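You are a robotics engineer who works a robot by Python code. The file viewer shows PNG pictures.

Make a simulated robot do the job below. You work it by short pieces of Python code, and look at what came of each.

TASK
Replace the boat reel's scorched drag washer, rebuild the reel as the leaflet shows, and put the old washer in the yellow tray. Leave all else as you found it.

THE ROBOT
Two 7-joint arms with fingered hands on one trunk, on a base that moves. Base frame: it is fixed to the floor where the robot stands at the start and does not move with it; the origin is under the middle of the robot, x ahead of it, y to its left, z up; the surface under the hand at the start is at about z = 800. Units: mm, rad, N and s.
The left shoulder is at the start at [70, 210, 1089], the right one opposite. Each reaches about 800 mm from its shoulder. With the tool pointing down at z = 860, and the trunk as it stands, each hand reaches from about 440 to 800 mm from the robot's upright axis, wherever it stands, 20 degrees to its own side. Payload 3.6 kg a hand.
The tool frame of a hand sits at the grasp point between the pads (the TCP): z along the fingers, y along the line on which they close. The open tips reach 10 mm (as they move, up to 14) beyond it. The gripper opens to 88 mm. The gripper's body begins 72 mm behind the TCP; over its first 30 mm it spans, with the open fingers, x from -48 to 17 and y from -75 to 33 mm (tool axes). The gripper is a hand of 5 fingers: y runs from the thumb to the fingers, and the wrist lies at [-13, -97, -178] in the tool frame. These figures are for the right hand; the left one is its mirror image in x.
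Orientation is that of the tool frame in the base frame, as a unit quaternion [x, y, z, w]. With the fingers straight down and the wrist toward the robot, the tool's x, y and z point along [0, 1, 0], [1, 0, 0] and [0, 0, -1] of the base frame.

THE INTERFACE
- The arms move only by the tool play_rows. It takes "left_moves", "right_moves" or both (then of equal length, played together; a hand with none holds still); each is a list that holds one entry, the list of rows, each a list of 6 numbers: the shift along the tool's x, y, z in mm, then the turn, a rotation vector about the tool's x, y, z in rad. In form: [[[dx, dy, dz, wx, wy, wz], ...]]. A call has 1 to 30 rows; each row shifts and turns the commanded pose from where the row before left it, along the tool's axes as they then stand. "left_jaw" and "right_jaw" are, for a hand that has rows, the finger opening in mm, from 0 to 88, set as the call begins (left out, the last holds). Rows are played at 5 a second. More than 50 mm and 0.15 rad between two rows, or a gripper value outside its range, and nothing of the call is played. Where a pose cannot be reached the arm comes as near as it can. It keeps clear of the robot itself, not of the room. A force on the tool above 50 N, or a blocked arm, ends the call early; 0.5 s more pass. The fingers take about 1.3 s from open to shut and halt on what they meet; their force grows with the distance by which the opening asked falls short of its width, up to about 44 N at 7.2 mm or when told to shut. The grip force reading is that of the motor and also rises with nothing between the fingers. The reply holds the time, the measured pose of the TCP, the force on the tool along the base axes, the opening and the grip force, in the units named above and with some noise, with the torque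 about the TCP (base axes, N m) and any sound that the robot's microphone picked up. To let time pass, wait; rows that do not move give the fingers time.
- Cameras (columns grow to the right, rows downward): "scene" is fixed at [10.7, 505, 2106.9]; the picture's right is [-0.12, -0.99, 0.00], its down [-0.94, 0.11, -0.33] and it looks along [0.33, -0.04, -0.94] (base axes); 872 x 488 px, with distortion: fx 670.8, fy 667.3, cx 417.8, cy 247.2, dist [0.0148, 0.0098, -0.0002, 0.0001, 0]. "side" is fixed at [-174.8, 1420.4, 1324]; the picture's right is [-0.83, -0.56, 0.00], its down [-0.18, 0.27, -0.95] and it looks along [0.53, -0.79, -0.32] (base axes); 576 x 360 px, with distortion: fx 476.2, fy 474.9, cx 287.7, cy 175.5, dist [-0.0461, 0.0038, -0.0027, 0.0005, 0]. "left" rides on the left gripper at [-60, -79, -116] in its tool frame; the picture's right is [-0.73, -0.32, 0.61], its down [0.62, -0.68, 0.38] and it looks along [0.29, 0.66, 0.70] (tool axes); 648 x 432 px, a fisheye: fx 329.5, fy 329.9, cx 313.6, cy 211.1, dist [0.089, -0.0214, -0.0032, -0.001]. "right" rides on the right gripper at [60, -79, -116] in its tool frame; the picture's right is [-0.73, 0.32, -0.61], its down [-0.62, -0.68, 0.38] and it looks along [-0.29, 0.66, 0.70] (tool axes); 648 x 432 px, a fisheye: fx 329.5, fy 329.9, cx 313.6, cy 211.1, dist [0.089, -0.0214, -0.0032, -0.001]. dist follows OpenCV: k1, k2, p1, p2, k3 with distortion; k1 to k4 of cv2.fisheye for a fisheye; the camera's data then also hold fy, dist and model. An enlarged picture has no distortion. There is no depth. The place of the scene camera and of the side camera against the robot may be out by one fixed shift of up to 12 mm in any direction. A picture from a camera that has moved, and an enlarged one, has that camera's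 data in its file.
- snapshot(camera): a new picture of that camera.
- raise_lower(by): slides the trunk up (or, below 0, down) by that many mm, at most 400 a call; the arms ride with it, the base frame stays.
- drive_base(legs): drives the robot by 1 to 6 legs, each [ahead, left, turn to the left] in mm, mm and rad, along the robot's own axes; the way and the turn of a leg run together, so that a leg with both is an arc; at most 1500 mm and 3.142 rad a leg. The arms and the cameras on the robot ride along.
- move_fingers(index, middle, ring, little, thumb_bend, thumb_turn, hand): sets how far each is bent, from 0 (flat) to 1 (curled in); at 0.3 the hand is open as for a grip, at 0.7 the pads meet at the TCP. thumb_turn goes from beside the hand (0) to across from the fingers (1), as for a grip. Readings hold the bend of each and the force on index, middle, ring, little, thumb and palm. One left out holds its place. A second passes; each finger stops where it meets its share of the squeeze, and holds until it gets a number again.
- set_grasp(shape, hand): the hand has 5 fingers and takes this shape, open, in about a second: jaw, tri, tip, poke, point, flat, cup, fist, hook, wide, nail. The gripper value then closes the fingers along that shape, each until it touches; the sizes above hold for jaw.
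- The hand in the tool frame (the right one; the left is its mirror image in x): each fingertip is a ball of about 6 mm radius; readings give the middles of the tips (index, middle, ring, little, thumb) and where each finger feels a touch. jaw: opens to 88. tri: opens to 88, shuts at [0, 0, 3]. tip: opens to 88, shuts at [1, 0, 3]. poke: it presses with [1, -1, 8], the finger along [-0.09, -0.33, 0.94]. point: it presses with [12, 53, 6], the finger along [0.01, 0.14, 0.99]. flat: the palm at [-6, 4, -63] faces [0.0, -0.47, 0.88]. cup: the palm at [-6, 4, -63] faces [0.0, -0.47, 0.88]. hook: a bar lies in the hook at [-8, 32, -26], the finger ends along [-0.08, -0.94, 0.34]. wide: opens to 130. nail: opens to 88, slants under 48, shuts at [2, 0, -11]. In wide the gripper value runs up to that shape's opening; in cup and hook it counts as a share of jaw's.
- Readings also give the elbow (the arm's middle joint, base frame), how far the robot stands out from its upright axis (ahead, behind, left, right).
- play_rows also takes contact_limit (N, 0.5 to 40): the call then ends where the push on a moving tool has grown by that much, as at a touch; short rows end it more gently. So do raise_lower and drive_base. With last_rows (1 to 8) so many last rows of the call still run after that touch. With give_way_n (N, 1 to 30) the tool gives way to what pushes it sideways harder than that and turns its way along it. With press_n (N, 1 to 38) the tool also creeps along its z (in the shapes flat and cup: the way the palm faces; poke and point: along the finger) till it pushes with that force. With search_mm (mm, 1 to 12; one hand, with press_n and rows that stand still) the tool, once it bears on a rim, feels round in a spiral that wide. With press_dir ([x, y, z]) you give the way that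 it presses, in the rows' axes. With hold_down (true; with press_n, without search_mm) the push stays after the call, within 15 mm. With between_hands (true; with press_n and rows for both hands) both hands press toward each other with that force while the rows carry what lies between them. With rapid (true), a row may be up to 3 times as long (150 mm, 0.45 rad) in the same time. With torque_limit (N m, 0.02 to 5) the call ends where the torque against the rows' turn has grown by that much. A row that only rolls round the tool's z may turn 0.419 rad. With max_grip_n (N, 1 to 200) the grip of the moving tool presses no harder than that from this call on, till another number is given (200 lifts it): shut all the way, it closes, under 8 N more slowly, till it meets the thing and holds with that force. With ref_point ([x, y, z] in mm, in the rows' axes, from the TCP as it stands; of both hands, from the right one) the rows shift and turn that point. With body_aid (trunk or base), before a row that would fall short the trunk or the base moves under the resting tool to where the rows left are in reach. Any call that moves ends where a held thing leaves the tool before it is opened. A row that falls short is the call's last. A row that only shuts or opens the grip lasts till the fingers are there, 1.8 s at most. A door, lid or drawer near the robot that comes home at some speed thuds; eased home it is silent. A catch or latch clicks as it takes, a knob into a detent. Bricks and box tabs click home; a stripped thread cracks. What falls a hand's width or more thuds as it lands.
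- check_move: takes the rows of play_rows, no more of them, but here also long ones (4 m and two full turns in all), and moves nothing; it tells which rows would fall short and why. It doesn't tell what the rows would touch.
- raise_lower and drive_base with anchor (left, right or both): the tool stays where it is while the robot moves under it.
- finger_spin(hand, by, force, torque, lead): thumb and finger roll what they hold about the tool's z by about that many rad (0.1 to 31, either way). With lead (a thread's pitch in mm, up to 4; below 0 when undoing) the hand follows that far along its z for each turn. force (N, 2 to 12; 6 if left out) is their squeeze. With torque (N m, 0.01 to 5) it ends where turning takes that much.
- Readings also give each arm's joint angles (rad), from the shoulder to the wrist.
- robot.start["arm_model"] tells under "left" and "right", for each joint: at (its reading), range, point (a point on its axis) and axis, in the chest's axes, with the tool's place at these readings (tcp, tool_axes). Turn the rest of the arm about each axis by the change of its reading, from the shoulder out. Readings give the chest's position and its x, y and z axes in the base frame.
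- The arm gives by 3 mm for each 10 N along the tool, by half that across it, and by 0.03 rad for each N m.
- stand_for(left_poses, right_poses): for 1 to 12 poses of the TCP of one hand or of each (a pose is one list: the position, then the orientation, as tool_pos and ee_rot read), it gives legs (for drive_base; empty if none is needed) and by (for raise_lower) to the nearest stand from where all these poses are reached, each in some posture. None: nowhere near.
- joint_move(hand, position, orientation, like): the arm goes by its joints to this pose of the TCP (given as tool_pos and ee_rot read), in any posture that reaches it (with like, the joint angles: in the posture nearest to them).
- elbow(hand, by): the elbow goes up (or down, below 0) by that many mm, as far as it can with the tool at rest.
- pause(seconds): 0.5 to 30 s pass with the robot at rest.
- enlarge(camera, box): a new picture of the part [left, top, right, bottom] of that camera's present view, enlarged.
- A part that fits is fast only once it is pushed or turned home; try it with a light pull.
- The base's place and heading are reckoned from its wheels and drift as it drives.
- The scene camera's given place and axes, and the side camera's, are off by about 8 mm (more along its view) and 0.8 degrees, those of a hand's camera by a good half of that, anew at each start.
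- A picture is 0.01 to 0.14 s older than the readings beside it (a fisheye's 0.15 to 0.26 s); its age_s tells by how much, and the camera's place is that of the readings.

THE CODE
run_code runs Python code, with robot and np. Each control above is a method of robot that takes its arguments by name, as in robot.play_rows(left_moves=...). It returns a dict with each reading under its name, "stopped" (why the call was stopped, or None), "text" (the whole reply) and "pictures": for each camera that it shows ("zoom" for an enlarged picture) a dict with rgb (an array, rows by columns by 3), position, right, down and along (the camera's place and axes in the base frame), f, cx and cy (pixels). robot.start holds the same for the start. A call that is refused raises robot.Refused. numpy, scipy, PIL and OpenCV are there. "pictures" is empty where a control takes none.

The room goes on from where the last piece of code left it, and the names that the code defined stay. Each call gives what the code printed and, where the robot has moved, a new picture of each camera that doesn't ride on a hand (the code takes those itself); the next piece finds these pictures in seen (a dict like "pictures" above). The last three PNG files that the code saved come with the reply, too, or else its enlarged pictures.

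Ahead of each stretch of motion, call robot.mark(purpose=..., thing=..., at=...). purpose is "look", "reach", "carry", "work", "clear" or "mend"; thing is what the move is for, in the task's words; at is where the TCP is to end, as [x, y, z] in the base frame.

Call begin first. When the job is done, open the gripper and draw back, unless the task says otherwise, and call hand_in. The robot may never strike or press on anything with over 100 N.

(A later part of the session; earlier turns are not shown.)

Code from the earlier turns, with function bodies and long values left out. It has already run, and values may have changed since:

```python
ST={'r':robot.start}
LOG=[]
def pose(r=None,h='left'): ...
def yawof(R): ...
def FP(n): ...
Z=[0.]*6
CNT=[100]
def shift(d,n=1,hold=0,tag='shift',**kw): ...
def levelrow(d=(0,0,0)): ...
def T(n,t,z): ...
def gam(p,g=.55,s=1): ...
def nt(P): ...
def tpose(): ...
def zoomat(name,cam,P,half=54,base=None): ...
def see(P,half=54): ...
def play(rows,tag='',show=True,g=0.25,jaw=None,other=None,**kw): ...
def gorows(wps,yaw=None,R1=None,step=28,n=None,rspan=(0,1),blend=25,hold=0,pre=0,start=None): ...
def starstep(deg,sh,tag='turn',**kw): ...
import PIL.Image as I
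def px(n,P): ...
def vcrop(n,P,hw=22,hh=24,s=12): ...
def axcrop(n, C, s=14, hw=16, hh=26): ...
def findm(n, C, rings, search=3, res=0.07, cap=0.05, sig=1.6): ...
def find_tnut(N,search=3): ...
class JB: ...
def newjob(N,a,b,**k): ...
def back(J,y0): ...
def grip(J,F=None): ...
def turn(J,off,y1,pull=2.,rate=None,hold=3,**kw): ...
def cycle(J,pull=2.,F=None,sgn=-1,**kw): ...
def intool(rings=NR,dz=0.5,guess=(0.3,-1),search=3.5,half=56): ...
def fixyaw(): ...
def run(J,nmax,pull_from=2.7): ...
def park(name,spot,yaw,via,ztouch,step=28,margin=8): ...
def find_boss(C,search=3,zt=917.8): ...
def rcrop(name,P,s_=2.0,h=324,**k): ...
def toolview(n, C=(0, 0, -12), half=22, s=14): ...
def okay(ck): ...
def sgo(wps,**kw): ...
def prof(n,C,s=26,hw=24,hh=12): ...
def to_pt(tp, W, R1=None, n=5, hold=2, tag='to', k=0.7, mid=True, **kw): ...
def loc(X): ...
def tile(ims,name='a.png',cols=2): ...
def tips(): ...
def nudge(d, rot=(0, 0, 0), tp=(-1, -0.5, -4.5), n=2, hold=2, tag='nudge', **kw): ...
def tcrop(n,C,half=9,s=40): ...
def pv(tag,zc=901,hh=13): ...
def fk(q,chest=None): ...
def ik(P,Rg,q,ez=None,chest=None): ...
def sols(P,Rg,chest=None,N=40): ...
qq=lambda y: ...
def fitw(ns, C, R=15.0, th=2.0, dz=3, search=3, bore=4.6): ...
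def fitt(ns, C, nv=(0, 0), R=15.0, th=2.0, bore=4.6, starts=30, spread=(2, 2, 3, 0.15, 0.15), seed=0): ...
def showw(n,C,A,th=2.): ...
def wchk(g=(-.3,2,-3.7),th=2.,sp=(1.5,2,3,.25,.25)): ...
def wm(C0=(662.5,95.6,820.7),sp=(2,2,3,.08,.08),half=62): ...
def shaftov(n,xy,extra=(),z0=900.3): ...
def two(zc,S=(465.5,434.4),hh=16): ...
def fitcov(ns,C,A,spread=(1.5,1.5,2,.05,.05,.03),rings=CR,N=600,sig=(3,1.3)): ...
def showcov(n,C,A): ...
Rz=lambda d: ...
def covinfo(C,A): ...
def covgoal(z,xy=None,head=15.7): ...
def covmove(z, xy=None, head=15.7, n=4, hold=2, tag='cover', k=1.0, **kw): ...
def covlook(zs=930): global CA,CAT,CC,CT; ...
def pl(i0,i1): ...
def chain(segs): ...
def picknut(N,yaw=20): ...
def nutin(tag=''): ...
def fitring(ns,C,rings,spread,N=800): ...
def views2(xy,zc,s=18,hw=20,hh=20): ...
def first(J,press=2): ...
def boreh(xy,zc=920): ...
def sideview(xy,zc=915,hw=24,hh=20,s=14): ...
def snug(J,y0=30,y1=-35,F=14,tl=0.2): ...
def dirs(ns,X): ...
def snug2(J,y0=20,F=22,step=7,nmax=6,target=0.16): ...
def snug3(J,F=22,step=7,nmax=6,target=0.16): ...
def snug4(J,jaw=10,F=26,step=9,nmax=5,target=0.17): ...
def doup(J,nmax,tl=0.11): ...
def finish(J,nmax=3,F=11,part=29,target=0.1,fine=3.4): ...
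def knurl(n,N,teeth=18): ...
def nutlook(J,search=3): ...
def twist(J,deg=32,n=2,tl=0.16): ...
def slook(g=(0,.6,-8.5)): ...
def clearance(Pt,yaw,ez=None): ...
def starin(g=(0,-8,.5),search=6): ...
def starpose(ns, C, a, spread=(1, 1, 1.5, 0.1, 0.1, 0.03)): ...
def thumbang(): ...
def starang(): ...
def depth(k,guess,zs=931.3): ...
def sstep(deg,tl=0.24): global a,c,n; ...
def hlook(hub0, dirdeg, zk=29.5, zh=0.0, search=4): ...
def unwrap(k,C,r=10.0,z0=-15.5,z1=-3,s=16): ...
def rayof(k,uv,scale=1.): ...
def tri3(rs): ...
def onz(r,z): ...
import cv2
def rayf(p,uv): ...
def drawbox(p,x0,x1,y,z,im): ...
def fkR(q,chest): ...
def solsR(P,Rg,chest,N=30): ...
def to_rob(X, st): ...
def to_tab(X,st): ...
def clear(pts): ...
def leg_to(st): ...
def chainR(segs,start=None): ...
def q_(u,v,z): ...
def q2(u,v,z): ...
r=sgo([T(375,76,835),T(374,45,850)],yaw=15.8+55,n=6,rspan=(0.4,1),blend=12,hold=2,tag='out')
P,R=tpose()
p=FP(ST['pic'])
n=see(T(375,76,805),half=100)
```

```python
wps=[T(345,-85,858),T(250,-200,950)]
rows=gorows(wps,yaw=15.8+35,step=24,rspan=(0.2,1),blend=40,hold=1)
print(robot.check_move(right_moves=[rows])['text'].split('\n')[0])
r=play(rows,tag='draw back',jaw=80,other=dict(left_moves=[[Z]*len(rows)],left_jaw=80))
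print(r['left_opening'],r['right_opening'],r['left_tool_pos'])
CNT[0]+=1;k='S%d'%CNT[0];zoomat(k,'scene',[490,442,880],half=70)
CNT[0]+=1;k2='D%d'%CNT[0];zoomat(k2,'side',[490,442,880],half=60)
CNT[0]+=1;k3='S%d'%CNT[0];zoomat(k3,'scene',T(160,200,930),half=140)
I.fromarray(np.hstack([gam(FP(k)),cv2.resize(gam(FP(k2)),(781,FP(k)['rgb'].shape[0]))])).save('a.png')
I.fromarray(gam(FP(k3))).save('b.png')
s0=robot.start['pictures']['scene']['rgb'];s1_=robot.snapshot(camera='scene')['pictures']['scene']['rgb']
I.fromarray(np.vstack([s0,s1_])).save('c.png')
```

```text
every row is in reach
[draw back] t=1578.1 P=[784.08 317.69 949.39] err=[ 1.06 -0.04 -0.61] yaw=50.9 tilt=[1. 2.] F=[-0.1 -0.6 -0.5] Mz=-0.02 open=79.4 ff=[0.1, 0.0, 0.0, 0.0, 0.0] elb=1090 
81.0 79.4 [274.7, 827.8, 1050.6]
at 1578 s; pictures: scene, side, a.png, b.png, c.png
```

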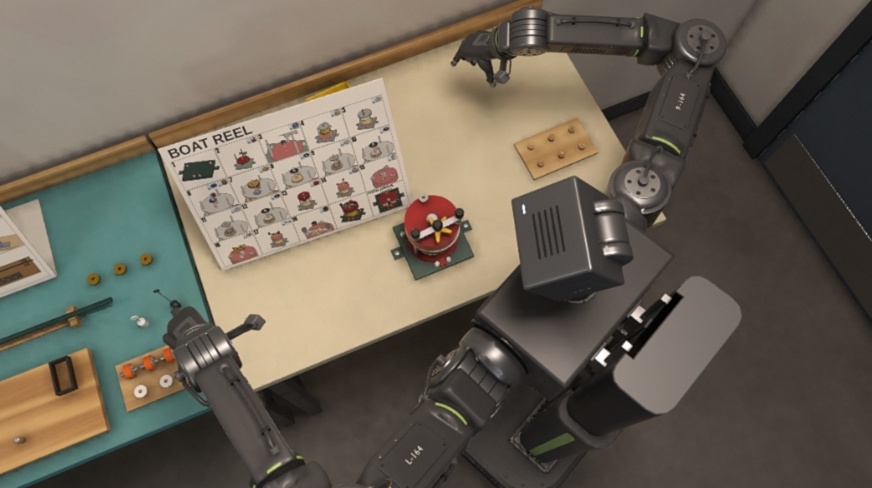

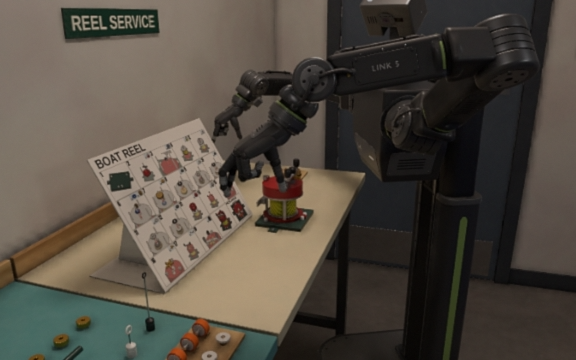

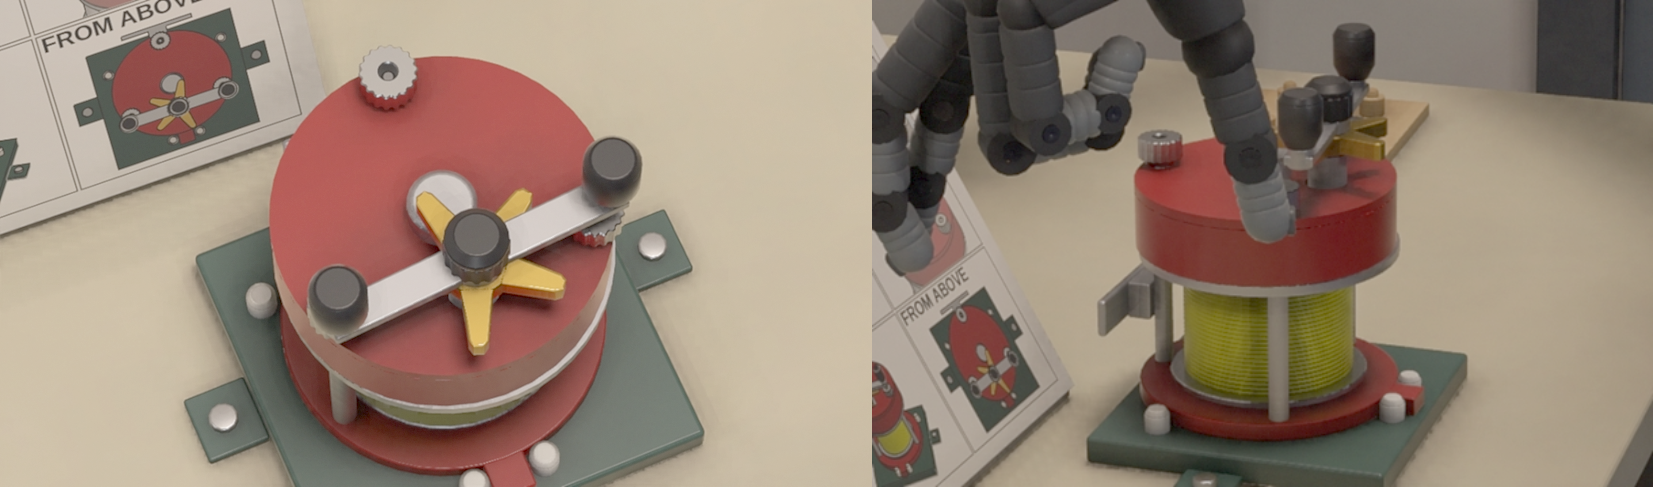

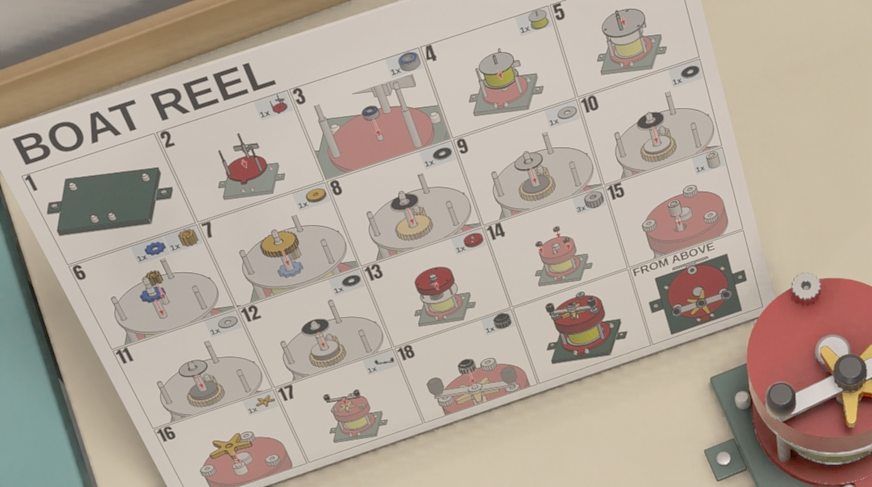

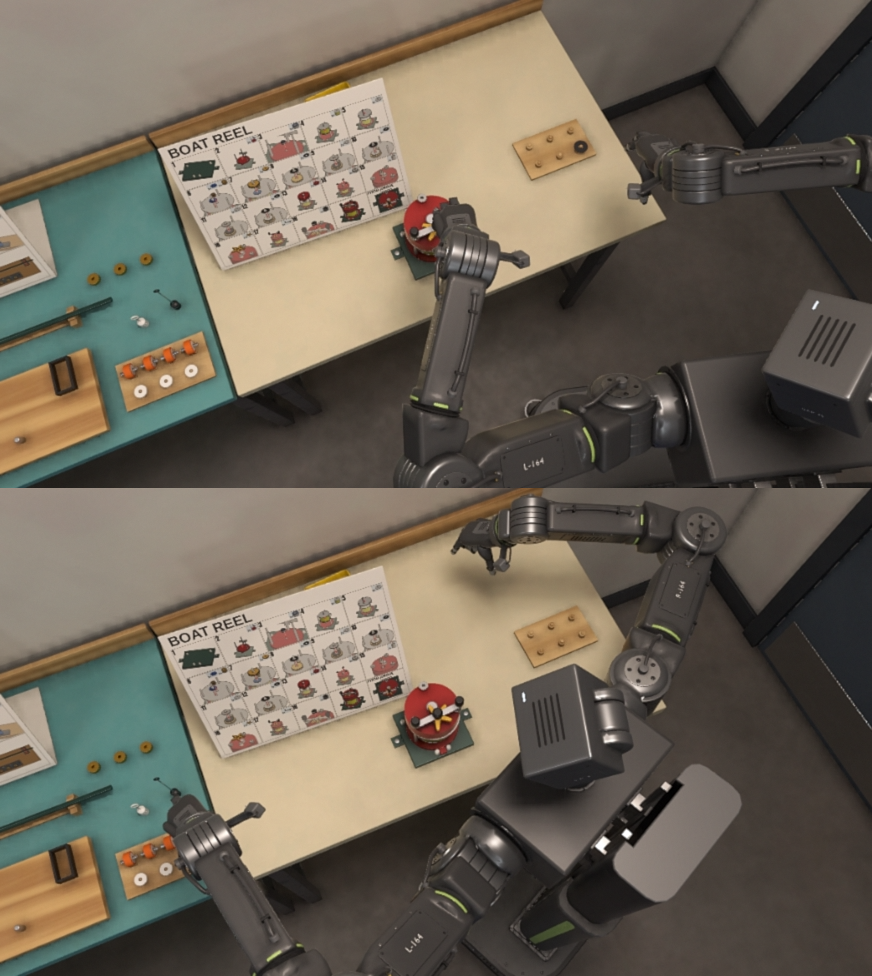

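```python
for i,(tag,r) in enumerate(LOG):
    m=r['left_moment'][2]
    if abs(m)>=0.13 or (84<i<100):
        R=r.get('R');yw=np.degrees(yawof(R)) if R is not None else np.degrees(yawof(pose(r)[1]))
        print(i,tag,r['time_s'],np.round(r['left_tool_pos']),round(yw),r['left_shape'],r['left_opening'],m,(r['stopped'] or '')[:50])
snd=[(r['time_s'],l) for t,r in LOG for l in r['text'].split('\n') if 'sound' in l.lower() or 'heard' in l.lower()];print(snd)
```

```text
85 clear 291.9 [400. 520. 973.] -20 wide 118.9 0.0 
86  293.5 [400. 520. 973.] -20 poke 0.0 0.02 
87 over star 296.4 [452. 433. 962.] 16 poke 0.0 0.02 
88  297.7 [452. 434. 962.] 16 fingers 13.9 0.02 
89  299.2 [452. 434. 962.] 16 fingers 7.9 0.03 
90 into gap 301.2 [437. 436. 930.] 16 fingers 10.4 -0.02 
91 circle 302.5 [438. 430. 929.] 16 fingers 21.8 -0.02 stopped in row 4 (left hand): the force on the too
92 out 304.3 [462. 435. 964.] 2 fingers 37.2 0.03 
93  305.2 [463. 435. 964.] 2 tri 79.5 -0.01 
94 over 307.3 [467. 437. 957.] 2 tri 51.3 -0.01 
95 down 308.7 [468. 435. 930.] -1 tri 51.5 -0.03 
96 close 310.8 [466. 434. 929.] -1 tri 24.9 -0.04 
97 turn 312.3 [468. 433. 931.] 23 tri 20.5 -0.22 
98 turn 313.6 [466. 433. 928.] 38 tri 18.7 0.01 
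99 out 317.3 [459. 429. 962.] 25 tri 41.6 -0.01 
568 circle 1342.6 [502. 372. 928.] -60 tri 85.3 -0.17 
571 circle 1350.4 [503. 371. 926.] -60 tri 85.3 -0.2 
578 turn 1363.6 [466. 434. 929.] -28 tri 19.7 0.18 
579 turn 1365.0 [467. 435. 929.] -35 tri 19.6 0.21 
580 turn 1366.0 [467. 434. 929.] -46 tri 19.5 0.31 
582 turn 1369.0 [469. 434. 932.] -65 tri 8.1 0.13 stopped in row 4 (left hand): the torque grew by t
[(170.9, 'heard: thud'), (850.8, 'heard: thud')]
at 1578 s; pictures: none, as the robot has not moved
```

Request:
hand_in()

```text
Handed in.
```

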